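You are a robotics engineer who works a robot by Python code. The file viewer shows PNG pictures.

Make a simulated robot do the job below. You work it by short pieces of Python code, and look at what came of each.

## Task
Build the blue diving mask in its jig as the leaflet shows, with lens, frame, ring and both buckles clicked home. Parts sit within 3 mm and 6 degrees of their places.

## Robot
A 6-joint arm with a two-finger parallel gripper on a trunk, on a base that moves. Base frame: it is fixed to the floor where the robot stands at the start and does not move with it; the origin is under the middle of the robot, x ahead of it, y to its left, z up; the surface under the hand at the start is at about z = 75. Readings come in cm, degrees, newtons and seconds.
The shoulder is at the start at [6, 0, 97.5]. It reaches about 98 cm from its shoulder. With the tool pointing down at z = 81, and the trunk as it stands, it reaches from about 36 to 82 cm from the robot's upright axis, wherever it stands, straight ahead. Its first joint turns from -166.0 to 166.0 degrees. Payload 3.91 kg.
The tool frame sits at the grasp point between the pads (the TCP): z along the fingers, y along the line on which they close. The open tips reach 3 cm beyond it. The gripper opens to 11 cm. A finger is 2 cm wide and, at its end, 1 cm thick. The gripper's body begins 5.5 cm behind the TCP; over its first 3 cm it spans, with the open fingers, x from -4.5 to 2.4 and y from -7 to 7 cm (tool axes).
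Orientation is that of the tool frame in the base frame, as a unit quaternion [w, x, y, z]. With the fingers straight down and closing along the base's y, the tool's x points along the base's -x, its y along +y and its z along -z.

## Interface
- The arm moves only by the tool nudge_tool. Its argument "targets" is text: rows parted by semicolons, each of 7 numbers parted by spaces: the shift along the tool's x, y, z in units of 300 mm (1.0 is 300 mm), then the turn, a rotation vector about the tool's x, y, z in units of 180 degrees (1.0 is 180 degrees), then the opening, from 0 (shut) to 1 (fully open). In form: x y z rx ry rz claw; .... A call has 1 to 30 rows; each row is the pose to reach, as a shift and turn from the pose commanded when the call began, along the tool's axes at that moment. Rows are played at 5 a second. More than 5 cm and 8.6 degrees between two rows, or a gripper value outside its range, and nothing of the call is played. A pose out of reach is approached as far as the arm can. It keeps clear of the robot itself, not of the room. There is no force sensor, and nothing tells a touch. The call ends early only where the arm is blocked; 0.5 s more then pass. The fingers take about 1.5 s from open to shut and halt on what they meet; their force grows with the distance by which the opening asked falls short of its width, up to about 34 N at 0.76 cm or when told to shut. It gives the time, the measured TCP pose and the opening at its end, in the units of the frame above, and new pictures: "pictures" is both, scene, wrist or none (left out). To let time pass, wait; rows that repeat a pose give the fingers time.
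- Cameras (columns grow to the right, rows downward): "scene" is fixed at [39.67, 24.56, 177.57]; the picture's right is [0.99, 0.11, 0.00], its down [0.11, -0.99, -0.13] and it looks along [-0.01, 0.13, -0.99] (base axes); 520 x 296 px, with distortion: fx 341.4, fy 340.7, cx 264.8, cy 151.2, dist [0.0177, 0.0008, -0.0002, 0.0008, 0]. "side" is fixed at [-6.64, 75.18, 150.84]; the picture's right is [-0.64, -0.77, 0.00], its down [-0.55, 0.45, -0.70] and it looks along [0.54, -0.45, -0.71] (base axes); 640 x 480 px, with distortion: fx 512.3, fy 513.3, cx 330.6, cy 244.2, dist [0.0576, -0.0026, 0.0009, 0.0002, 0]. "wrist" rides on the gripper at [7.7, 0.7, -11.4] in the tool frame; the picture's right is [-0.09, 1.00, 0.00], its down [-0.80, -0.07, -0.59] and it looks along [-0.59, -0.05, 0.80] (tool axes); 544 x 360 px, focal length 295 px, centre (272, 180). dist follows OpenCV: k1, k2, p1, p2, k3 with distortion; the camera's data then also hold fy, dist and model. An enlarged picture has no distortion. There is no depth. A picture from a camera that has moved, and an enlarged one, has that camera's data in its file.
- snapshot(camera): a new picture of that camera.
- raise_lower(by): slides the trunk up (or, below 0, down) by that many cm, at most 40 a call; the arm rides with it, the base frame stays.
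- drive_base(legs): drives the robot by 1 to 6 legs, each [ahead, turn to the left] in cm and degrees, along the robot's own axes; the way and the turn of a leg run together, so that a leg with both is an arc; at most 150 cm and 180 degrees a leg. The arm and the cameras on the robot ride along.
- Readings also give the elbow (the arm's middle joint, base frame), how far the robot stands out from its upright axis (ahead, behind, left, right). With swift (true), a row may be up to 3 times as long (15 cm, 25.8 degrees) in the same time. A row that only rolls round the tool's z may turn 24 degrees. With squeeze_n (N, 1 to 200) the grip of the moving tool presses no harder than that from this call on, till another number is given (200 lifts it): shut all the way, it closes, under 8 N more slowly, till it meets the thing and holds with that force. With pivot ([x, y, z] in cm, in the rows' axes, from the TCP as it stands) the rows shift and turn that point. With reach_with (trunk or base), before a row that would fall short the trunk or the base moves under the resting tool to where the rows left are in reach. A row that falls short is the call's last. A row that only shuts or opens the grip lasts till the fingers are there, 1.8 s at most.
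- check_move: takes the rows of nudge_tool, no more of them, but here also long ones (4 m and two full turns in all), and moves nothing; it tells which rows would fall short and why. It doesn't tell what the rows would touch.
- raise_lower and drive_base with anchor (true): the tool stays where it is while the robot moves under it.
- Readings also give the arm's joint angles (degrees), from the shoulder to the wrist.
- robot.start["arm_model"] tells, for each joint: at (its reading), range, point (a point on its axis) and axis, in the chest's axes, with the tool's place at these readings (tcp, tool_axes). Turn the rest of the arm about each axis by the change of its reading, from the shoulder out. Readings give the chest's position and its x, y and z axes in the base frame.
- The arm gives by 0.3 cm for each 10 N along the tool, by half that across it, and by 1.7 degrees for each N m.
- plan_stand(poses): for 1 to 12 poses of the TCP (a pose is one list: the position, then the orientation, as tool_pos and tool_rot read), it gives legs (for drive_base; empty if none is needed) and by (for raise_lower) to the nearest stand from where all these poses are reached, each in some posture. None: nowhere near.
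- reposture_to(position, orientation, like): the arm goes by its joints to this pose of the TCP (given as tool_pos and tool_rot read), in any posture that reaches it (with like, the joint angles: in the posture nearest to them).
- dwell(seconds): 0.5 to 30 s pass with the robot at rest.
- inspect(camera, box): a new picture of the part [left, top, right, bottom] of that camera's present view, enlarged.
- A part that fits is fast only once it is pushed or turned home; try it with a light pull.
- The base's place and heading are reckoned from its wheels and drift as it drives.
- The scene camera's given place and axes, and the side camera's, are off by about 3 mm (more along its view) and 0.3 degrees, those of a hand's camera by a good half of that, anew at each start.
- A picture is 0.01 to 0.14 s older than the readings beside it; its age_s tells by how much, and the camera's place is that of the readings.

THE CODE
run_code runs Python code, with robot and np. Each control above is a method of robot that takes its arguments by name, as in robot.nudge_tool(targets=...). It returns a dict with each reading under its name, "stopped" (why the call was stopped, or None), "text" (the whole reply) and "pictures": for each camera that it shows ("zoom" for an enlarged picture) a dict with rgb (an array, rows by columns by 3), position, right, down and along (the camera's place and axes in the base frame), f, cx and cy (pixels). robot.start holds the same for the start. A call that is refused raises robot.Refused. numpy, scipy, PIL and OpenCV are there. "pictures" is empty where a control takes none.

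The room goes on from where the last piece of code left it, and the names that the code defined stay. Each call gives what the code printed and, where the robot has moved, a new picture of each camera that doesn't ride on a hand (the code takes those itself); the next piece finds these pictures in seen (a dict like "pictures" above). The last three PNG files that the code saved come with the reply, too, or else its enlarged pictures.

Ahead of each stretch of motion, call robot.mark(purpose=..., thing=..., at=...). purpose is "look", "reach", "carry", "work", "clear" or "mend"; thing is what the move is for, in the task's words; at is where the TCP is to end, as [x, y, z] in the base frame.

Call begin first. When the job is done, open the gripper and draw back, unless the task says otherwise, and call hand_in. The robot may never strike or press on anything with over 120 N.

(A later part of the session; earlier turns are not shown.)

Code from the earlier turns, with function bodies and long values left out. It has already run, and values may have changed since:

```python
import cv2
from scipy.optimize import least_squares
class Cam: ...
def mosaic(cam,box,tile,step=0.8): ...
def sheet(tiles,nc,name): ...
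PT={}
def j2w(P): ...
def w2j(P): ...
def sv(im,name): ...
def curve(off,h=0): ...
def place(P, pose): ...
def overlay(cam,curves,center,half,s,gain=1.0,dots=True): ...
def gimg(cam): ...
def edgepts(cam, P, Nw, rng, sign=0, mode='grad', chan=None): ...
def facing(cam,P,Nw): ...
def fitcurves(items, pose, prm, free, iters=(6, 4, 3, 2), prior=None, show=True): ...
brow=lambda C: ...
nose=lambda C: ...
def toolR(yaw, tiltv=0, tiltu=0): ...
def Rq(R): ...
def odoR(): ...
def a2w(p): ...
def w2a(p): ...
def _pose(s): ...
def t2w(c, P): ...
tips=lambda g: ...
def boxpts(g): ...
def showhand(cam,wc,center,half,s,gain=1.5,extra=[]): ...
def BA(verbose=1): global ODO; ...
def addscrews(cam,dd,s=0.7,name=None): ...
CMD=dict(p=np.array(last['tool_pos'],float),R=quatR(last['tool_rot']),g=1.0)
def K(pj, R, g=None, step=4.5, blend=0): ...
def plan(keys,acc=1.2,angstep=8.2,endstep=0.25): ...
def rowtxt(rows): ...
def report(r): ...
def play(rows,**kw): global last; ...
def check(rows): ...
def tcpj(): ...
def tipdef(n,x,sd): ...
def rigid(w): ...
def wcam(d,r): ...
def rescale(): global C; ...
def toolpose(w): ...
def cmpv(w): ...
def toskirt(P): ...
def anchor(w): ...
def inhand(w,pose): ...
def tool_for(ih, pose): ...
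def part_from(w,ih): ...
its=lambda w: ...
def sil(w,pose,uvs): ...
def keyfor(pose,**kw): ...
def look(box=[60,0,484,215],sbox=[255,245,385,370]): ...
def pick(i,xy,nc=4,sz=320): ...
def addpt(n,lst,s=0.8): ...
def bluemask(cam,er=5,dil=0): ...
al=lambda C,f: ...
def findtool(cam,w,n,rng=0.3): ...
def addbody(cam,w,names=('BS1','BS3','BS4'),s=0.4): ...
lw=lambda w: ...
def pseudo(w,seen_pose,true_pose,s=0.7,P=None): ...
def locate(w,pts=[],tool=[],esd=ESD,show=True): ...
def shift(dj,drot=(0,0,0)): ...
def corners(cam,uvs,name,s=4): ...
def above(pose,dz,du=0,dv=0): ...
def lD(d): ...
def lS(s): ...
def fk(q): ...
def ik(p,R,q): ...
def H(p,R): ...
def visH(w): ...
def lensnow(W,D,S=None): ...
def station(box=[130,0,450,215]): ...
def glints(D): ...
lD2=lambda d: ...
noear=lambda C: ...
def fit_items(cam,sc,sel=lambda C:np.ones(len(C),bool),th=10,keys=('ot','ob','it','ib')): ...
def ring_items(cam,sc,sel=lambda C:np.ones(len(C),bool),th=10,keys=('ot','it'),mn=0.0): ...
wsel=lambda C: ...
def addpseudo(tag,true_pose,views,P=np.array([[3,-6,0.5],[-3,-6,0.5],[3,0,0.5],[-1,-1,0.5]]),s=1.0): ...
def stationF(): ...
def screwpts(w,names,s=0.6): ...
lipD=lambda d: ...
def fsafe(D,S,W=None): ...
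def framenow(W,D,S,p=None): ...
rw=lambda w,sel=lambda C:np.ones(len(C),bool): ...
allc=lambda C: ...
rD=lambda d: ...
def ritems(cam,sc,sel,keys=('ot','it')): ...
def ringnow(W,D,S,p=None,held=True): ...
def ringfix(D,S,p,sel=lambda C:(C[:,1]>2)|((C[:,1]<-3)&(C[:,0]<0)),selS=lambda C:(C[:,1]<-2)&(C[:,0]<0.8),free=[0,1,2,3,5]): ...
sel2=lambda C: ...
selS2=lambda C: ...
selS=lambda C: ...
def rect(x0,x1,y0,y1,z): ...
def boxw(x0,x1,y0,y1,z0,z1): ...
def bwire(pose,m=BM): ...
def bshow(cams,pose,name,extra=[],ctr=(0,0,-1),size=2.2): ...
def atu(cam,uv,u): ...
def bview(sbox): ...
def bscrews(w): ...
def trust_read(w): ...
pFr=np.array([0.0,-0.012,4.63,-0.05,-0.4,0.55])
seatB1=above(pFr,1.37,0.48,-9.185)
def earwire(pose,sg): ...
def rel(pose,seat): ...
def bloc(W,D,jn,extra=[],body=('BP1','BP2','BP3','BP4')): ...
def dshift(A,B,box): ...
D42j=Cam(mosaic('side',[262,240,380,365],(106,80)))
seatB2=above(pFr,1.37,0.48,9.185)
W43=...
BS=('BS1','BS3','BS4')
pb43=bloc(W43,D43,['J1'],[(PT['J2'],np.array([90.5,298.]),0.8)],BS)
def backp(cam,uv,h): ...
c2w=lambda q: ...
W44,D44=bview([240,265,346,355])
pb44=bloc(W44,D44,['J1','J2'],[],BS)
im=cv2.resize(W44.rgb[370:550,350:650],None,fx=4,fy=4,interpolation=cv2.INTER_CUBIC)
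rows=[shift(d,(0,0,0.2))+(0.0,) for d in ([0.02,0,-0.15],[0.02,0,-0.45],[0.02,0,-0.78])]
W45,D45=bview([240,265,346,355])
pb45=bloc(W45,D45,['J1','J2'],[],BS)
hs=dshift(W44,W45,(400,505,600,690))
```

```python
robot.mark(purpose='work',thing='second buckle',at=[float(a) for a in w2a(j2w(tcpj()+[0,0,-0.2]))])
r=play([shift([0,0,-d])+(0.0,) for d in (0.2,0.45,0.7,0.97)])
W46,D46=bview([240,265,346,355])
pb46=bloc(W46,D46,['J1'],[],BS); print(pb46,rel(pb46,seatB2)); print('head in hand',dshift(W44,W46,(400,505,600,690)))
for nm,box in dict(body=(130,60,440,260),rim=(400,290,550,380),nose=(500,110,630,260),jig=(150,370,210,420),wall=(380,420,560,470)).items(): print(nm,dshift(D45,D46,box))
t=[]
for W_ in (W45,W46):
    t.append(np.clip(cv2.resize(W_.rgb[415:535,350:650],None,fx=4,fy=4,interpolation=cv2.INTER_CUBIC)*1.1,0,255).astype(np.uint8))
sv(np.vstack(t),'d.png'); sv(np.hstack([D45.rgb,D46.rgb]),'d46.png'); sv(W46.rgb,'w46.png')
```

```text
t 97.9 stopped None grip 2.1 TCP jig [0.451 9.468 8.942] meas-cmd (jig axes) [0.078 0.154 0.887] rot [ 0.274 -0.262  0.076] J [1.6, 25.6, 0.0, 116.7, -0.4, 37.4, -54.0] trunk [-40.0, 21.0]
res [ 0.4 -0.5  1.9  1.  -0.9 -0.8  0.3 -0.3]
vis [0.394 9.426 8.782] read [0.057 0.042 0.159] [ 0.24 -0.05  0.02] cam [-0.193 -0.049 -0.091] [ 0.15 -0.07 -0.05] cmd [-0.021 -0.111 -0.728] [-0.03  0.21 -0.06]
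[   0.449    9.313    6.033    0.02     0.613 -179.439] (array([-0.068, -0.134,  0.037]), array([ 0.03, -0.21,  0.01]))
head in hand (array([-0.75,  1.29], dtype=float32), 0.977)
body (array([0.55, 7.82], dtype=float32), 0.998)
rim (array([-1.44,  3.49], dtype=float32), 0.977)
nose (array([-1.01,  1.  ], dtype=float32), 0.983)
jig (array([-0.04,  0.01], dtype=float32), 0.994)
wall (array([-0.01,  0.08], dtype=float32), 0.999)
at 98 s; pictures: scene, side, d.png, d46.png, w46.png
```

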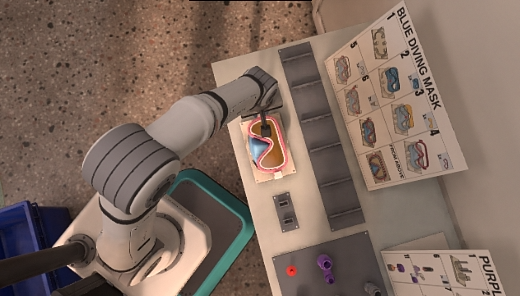

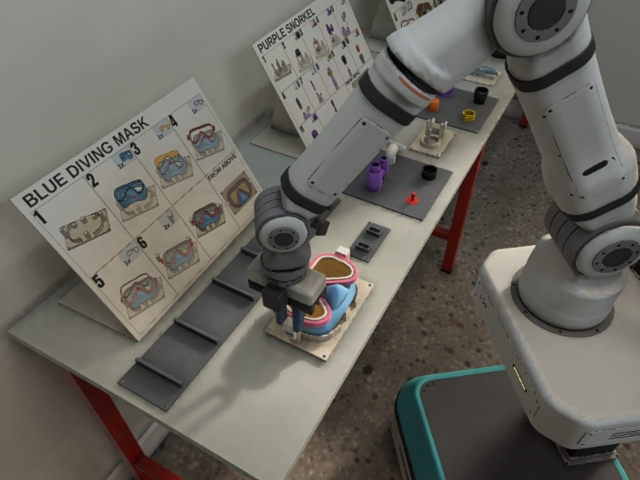

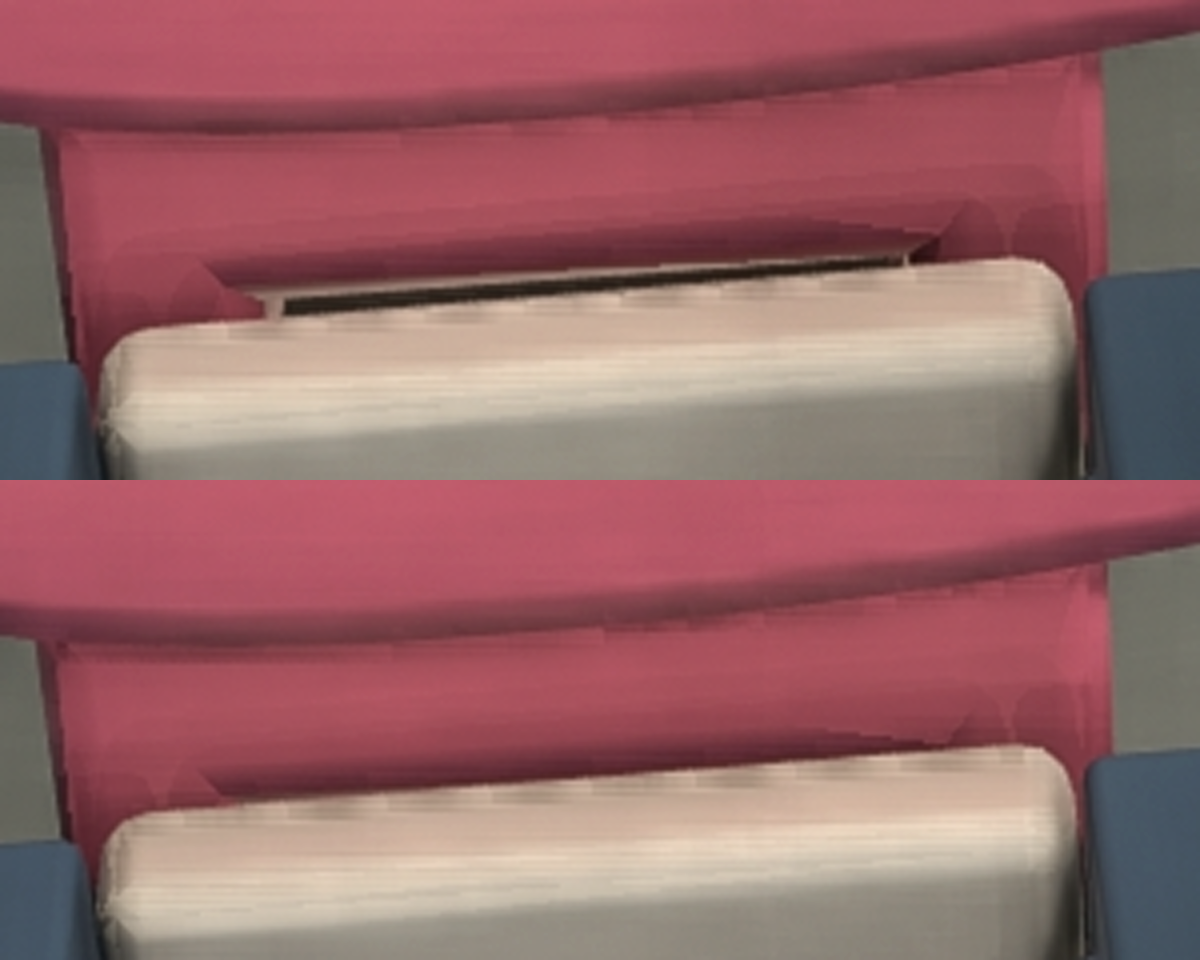

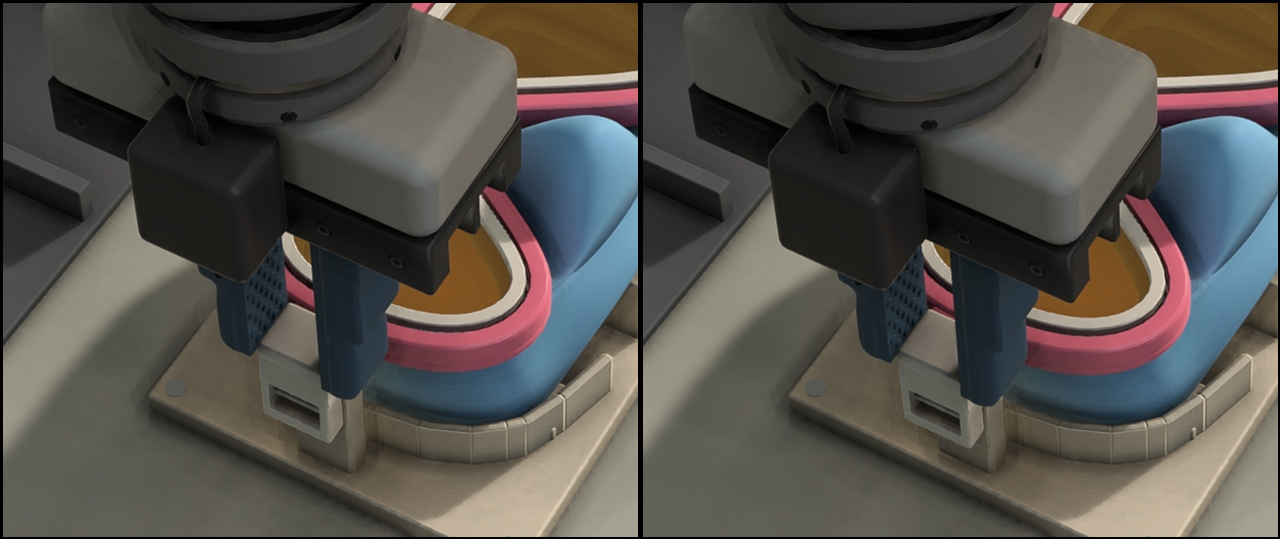

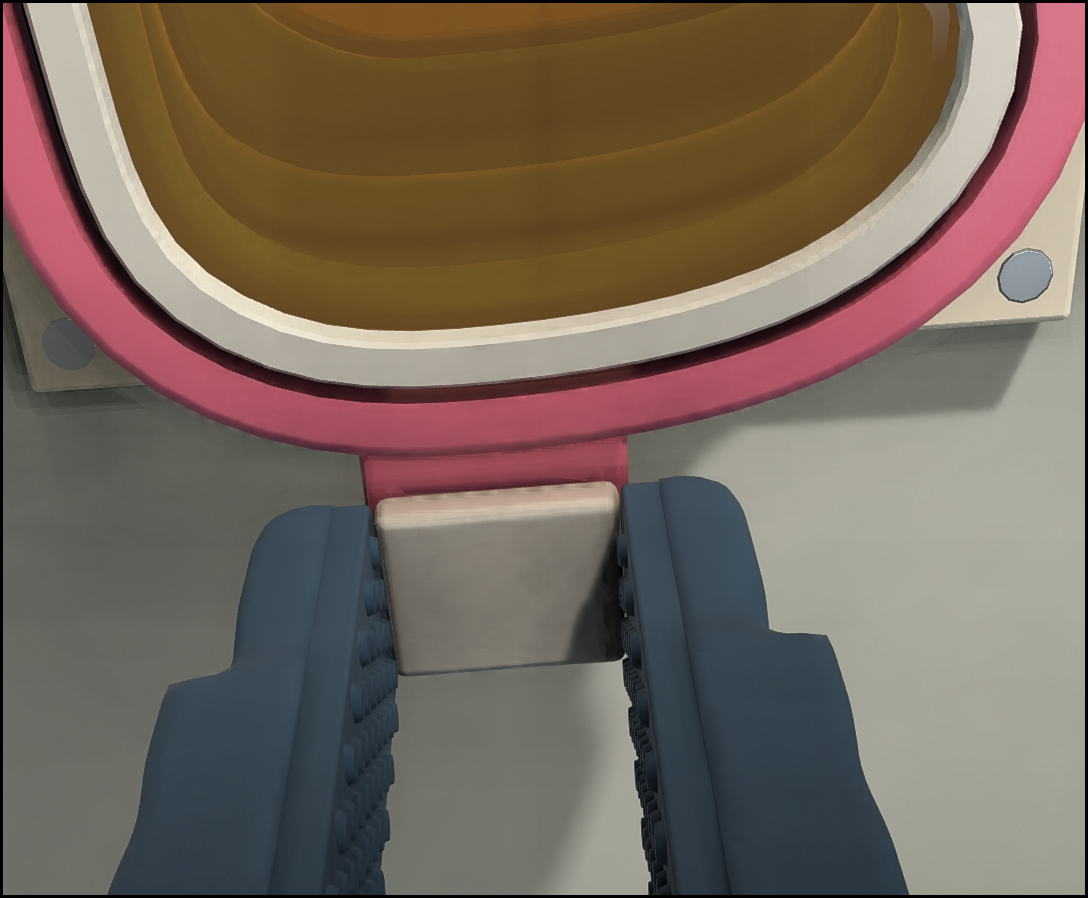

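```python
r=play([shift([0,0,d])+(0.0,) for d in (0.35,0.7,0.92,1.1)])
W47,D47=bview([240,265,346,355])
for nm,box in dict(body=(130,60,440,260),rim=(400,290,550,380),nose=(520,110,630,260),jig=(150,370,210,420),wall=(380,420,560,470)).items(): print(nm,dshift(D45,D47,box),dshift(D46,D47,box))
print('frame in wrist view',dshift(W46,W47,(300,340,700,475)),'head',dshift(W46,W47,(400,505,600,690)),'jig screw',dshift(W46,W47,(990,240,1065,330)))
t=[]
for W_ in (W45,W46,W47):
    t.append(np.clip(cv2.resize(W_.rgb[415:535,350:650],None,fx=3,fy=3,interpolation=cv2.INTER_CUBIC)*1.1,0,255).astype(np.uint8))
sv(np.vstack(t),'d.png'); sv(np.hstack([D46.rgb,D47.rgb]),'d47.png')
```

```text
t 99.1 stopped None grip 2.1 TCP jig [0.416 9.385 9.122] meas-cmd (jig axes) [ 0.044  0.07  -0.033] rot [ 0.142 -0.074  0.075] J [1.7, 25.1, 0.0, 116.7, -0.3, 37.9, -54.2] trunk [-40.0, 21.0]
body (array([ 1.01, -4.  ], dtype=float32), 0.998) (array([  0.42, -11.79], dtype=float32), 0.995)
rim (array([-0.14, -6.32], dtype=float32), 0.99) (array([ 1.33, -9.73], dtype=float32), 0.991)
nose (array([ 0.54, -9.25], dtype=float32), 0.992) (array([  1.61, -10.02], dtype=float32), 0.999)
jig (array([-0.01,  0.08], dtype=float32), 0.997) (array([0.01, 0.08], dtype=float32), 0.993)
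wall (array([ 0.03, -0.  ], dtype=float32), 0.997) (array([ 0.05, -0.08], dtype=float32), 0.996)
frame in wrist view (array([-0.46,  0.24], dtype=float32), 0.995) head (array([-0.27,  0.08], dtype=float32), 0.988) jig screw (array([-10.69,  -3.97], dtype=float32), 0.916)
at 99 s; pictures: scene, side, d.png, d47.png
```

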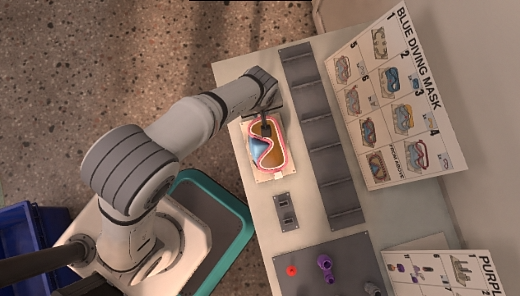

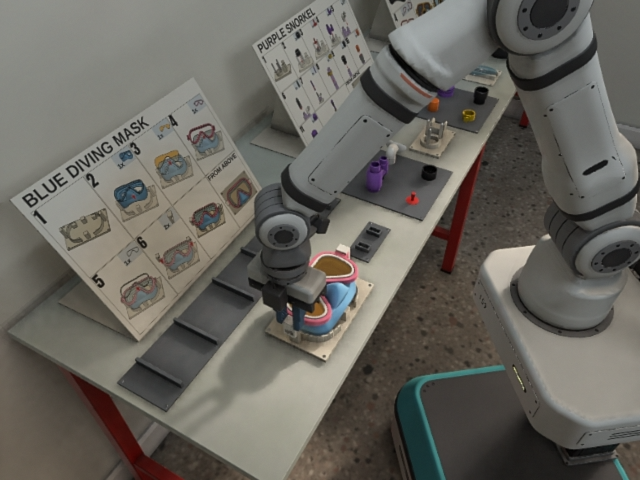

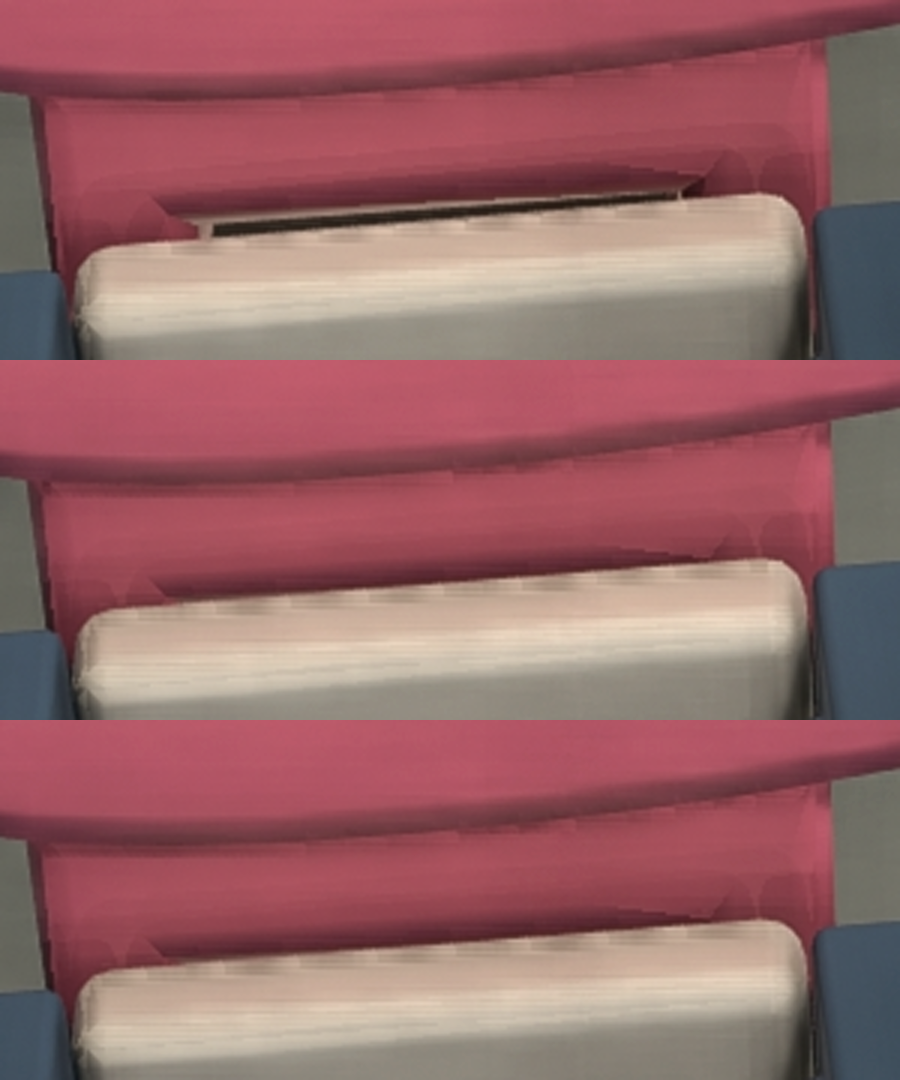

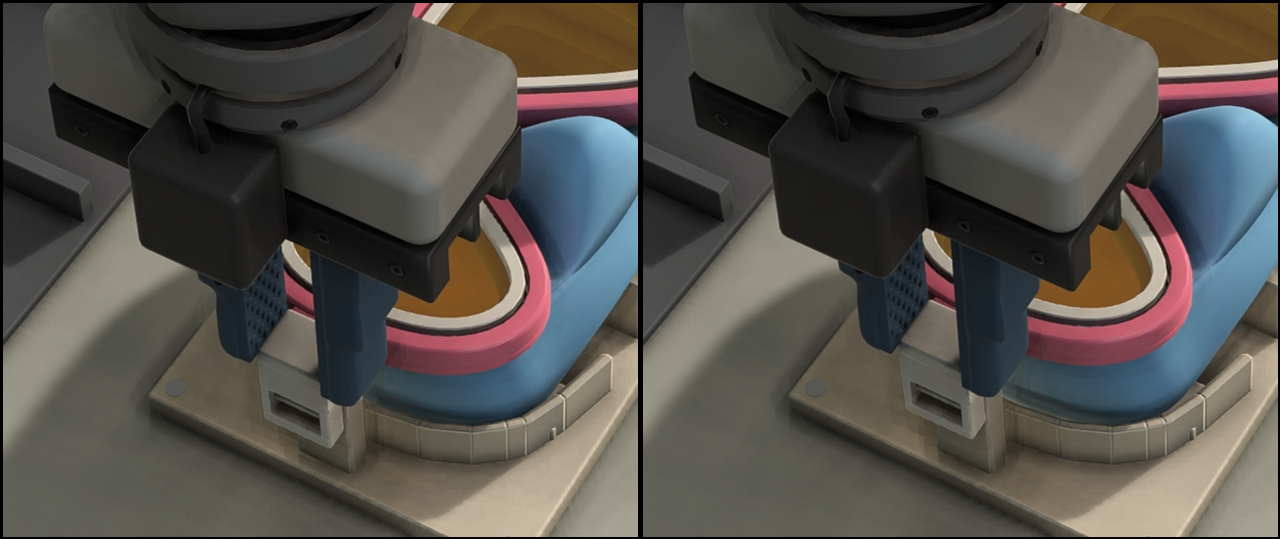

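```python
robot.mark(purpose='work',thing='second buckle',at=[float(a) for a in w2a(j2w(tcpj()+[0,-0.03,-0.42]))])
r=play([shift(d)+(0.0,) for d in ([0,-0.02,-0.22],[0,-0.03,-0.42])])
t0=tcpj(); Rw=odoR()@CMD['R']
end=K([0.5,12.5,22.0],Rw,g=0.6)
robot.mark(purpose='clear',thing='blue diving mask',at=[float(a) for a in end['p']])
r=play([shift([0,0,0])+(0.36,)],squeeze_n=200)
rows=plan([K(t0+[0,0,3.0],Rw,g=0.42,blend=1.5,step=2.0),end])
txt=robot.check_move(targets=rowtxt(rows))['text']; print(len(rows),txt)
if 'every row' in txt:
    r=play(rows)
    D48=Cam(mosaic('side',[262,240,380,365],(106,80))); S48=Cam(mosaic('scene',[232,100,310,205],(87,50)))
    w_=robot.snapshot(camera='wrist')
    sv(w_['pictures']['wrist']['rgb'],'w48.png'); sv(D48.rgb,'d48.png'); sv(S48.rgb,'s48.png')
```

```text
t 99.6 stopped None grip 2.1 TCP jig [0.319 9.307 8.752] meas-cmd (jig axes) [-0.054  0.022  0.017] rot [ 0.302 -0.102  0.076] J [1.7, 25.4, 0.0, 116.9, -0.2, 37.4, -54.3] trunk [-40.0, 21.0]
t 100.4 stopped None grip 4.0 TCP jig [0.393 9.33  8.642] meas-cmd (jig axes) [ 0.021  0.045 -0.093] rot [ 0.302 -0.102  0.076] J [1.7, 25.5, 0.0, 116.9, -0.2, 37.2, -54.3] trunk [-40.0, 21.0]
7 every row is in reach
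t 102.5 stopped None grip 6.9 TCP jig [ 0.317 12.458 21.942] meas-cmd (jig axes) [-0.183 -0.042 -0.058] rot [-0.017 -0.046  0.075] J [-1.5, 16.4, 0.0, 105.8, -0.5, 57.6, -51.0] trunk [-40.0, 21.0]
at 103 s; pictures: scene, side, w48.png, d48.png, s48.png
```

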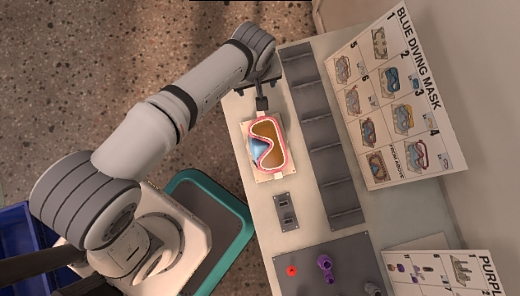

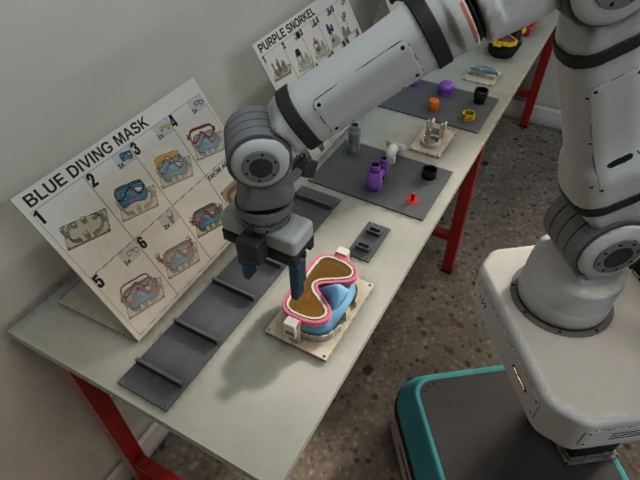

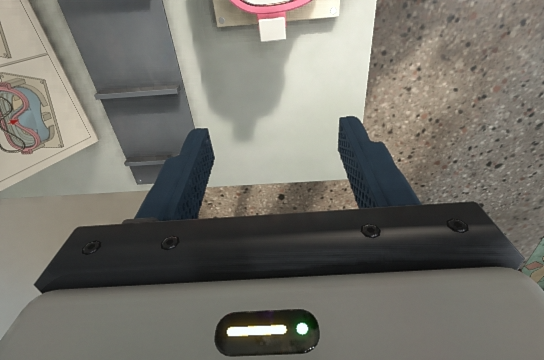

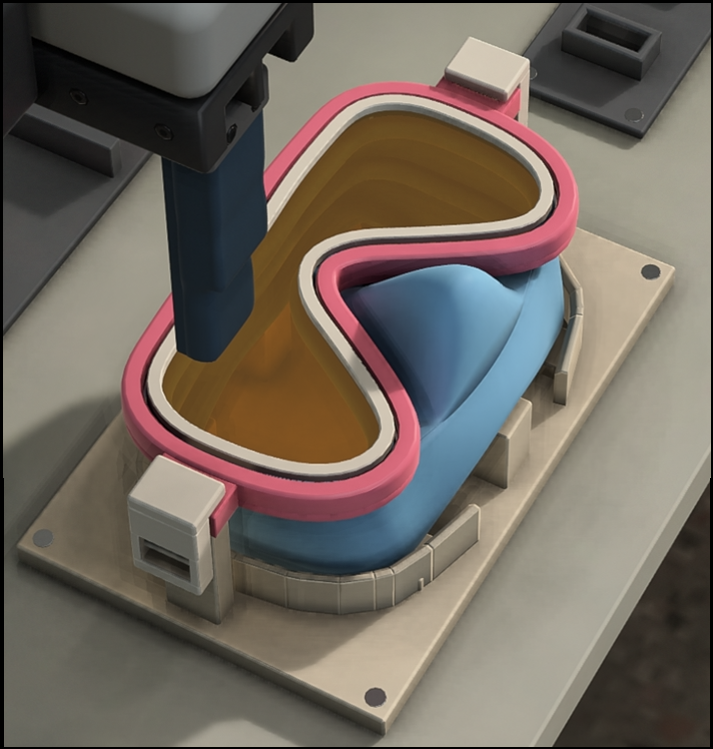

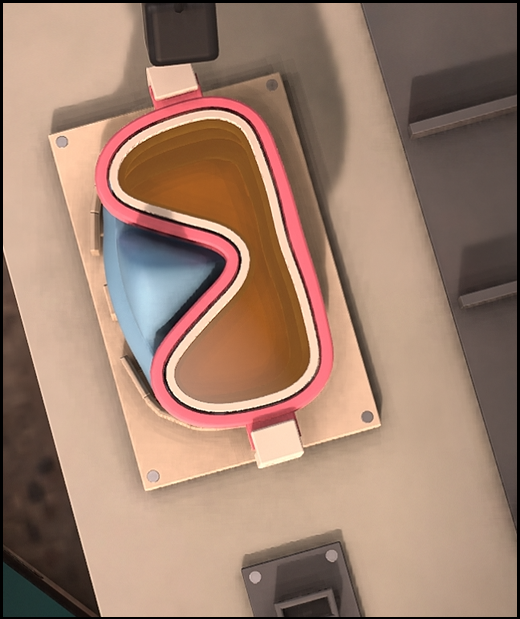

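```python
for nm,box in dict(rimFar=(480,130,590,270),rimNear=(260,420,430,530),nose=(370,265,530,400),skirt=(250,530,420,575),jig=(340,660,420,735)).items(): print(nm,dshift(D42j,D48,box))
for n_ in ('D24j','D31j','D6j'):
    D_=globals()[n_]; print(n_,D_.rgb.shape)
    if D_.rgb.shape==D48.rgb.shape:
        for nm,box in dict(nose=(390,265,520,390),skirt=(260,540,420,575),jig=(340,660,420,735)).items(): print('  ',nm,dshift(D_,D48,box))
pFn=np.array(pFr,float); pFn[0]+=0.0
t=[]
for cam in (D48,S48):
    for sg,sp in ((1,above(seatB2,0,0,-0.07)),(-1,above(seatB1,0,-0.05,-0.07))):
        P=j2w(place(np.array([0,0,-0.8]),sp)); pxcm=cam.f/((P-cam.pose()[0])@cam.pose()[1][2]); s=300/(2.4*pxcm)
        t.append(cv2.resize(overlay(cam,bwire(sp)[:1]+earwire(pFr,sg)[:1],cam.proj(P),(300/s,300/s),s,1.0,dots=False),(500,500)))
sheet(t,2,'c.png')
L=mosaic('scene',[325,40,470,195],(87,50)); sv(np.ascontiguousarray(np.rot90(L['rgb'],1)),'leaf.png')
a_=robot.start['pictures']; b_=seen
sv(np.vstack([np.hstack([a_['side']['rgb'],b_['side']['rgb']]),np.pad(np.hstack([a_['scene']['rgb'],b_['scene']['rgb']]),((0,0),(0,240),(0,0)))]),'cmp.png')
```

```text
rimFar (array([-0.3 , -0.57], dtype=float32), 0.996)
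rimNear (array([ 0.05, -0.71], dtype=float32), 0.998)
nose (array([-0.03, -0.58], dtype=float32), 0.998)
skirt (array([ 0.01, -0.09], dtype=float32), 0.998)
jig (array([0.07, 0.02], dtype=float32), 0.999)
D24j (749, 713, 3)
   nose (array([ 1.37, -0.19], dtype=float32), 0.989)
   skirt (array([ 0.17, -0.07], dtype=float32), 0.997)
   jig (array([0.09, 0.01], dtype=float32), 0.999)
D31j (749, 713, 3)
   nose (array([-0.23, -0.3 ], dtype=float32), 0.997)
   skirt (array([-0.  , -0.02], dtype=float32), 0.999)
   jig (array([0.04, 0.02], dtype=float32), 0.999)
D6j (719, 713, 3)
at 103 s; pictures: c.png, leaf.png, cmp.png
```

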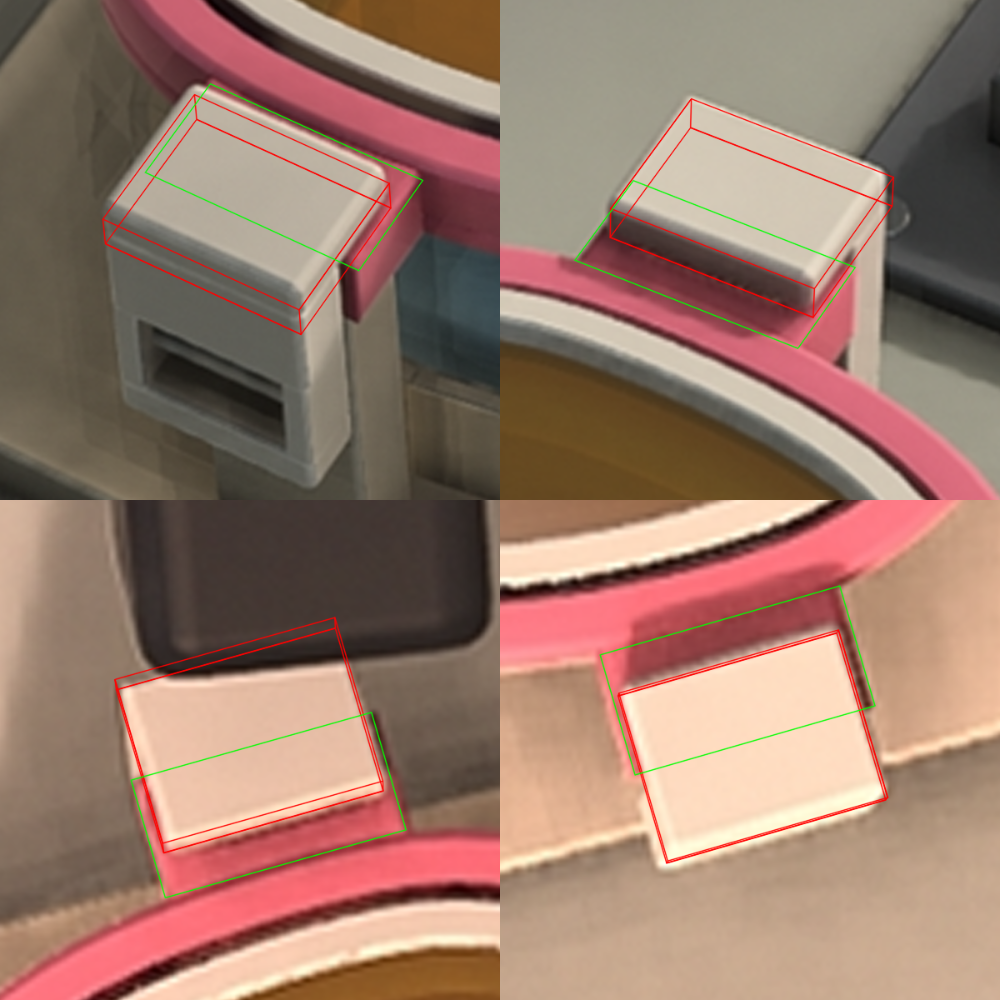

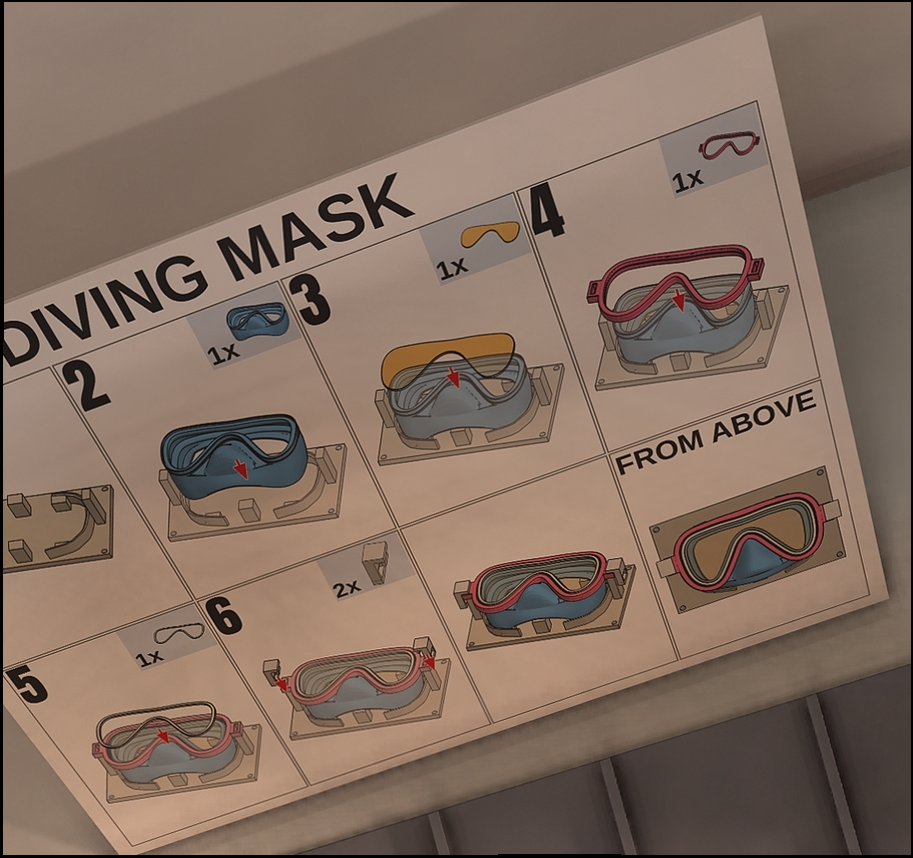

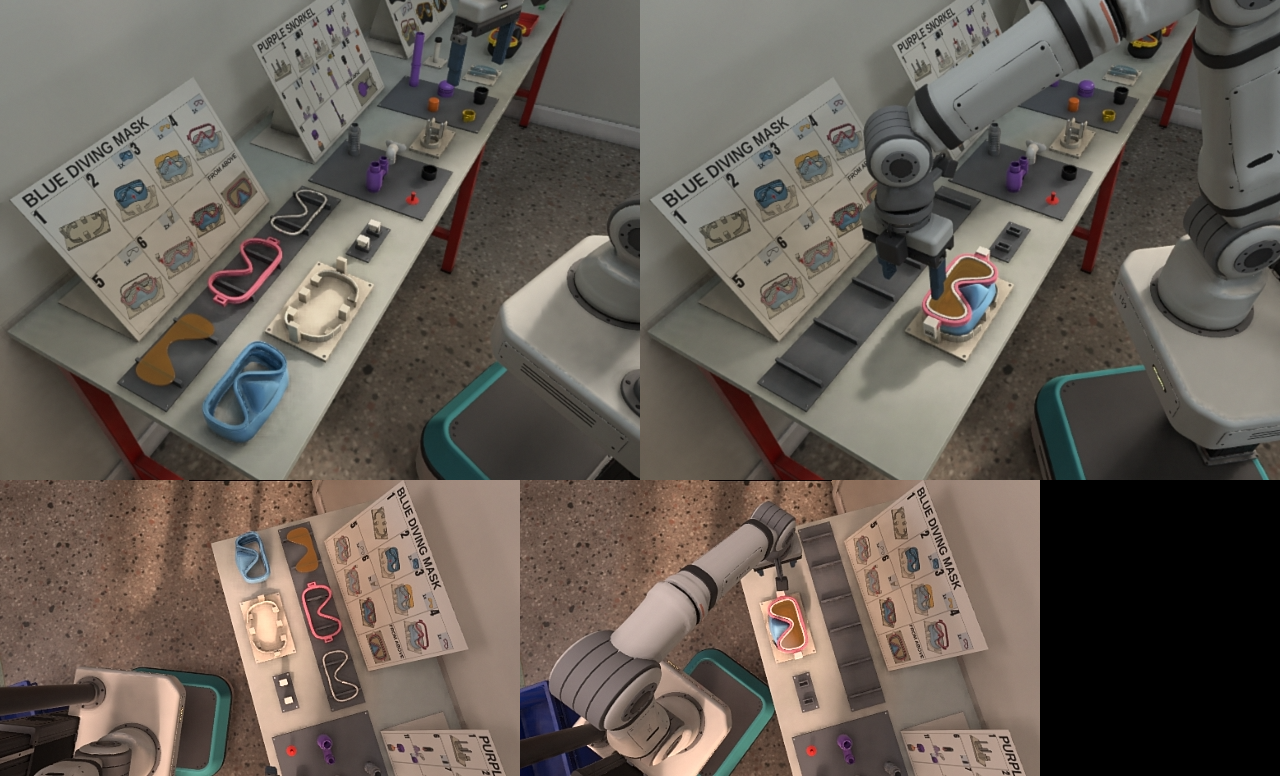

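Request:
hand_in()

```text
Handed in.
```

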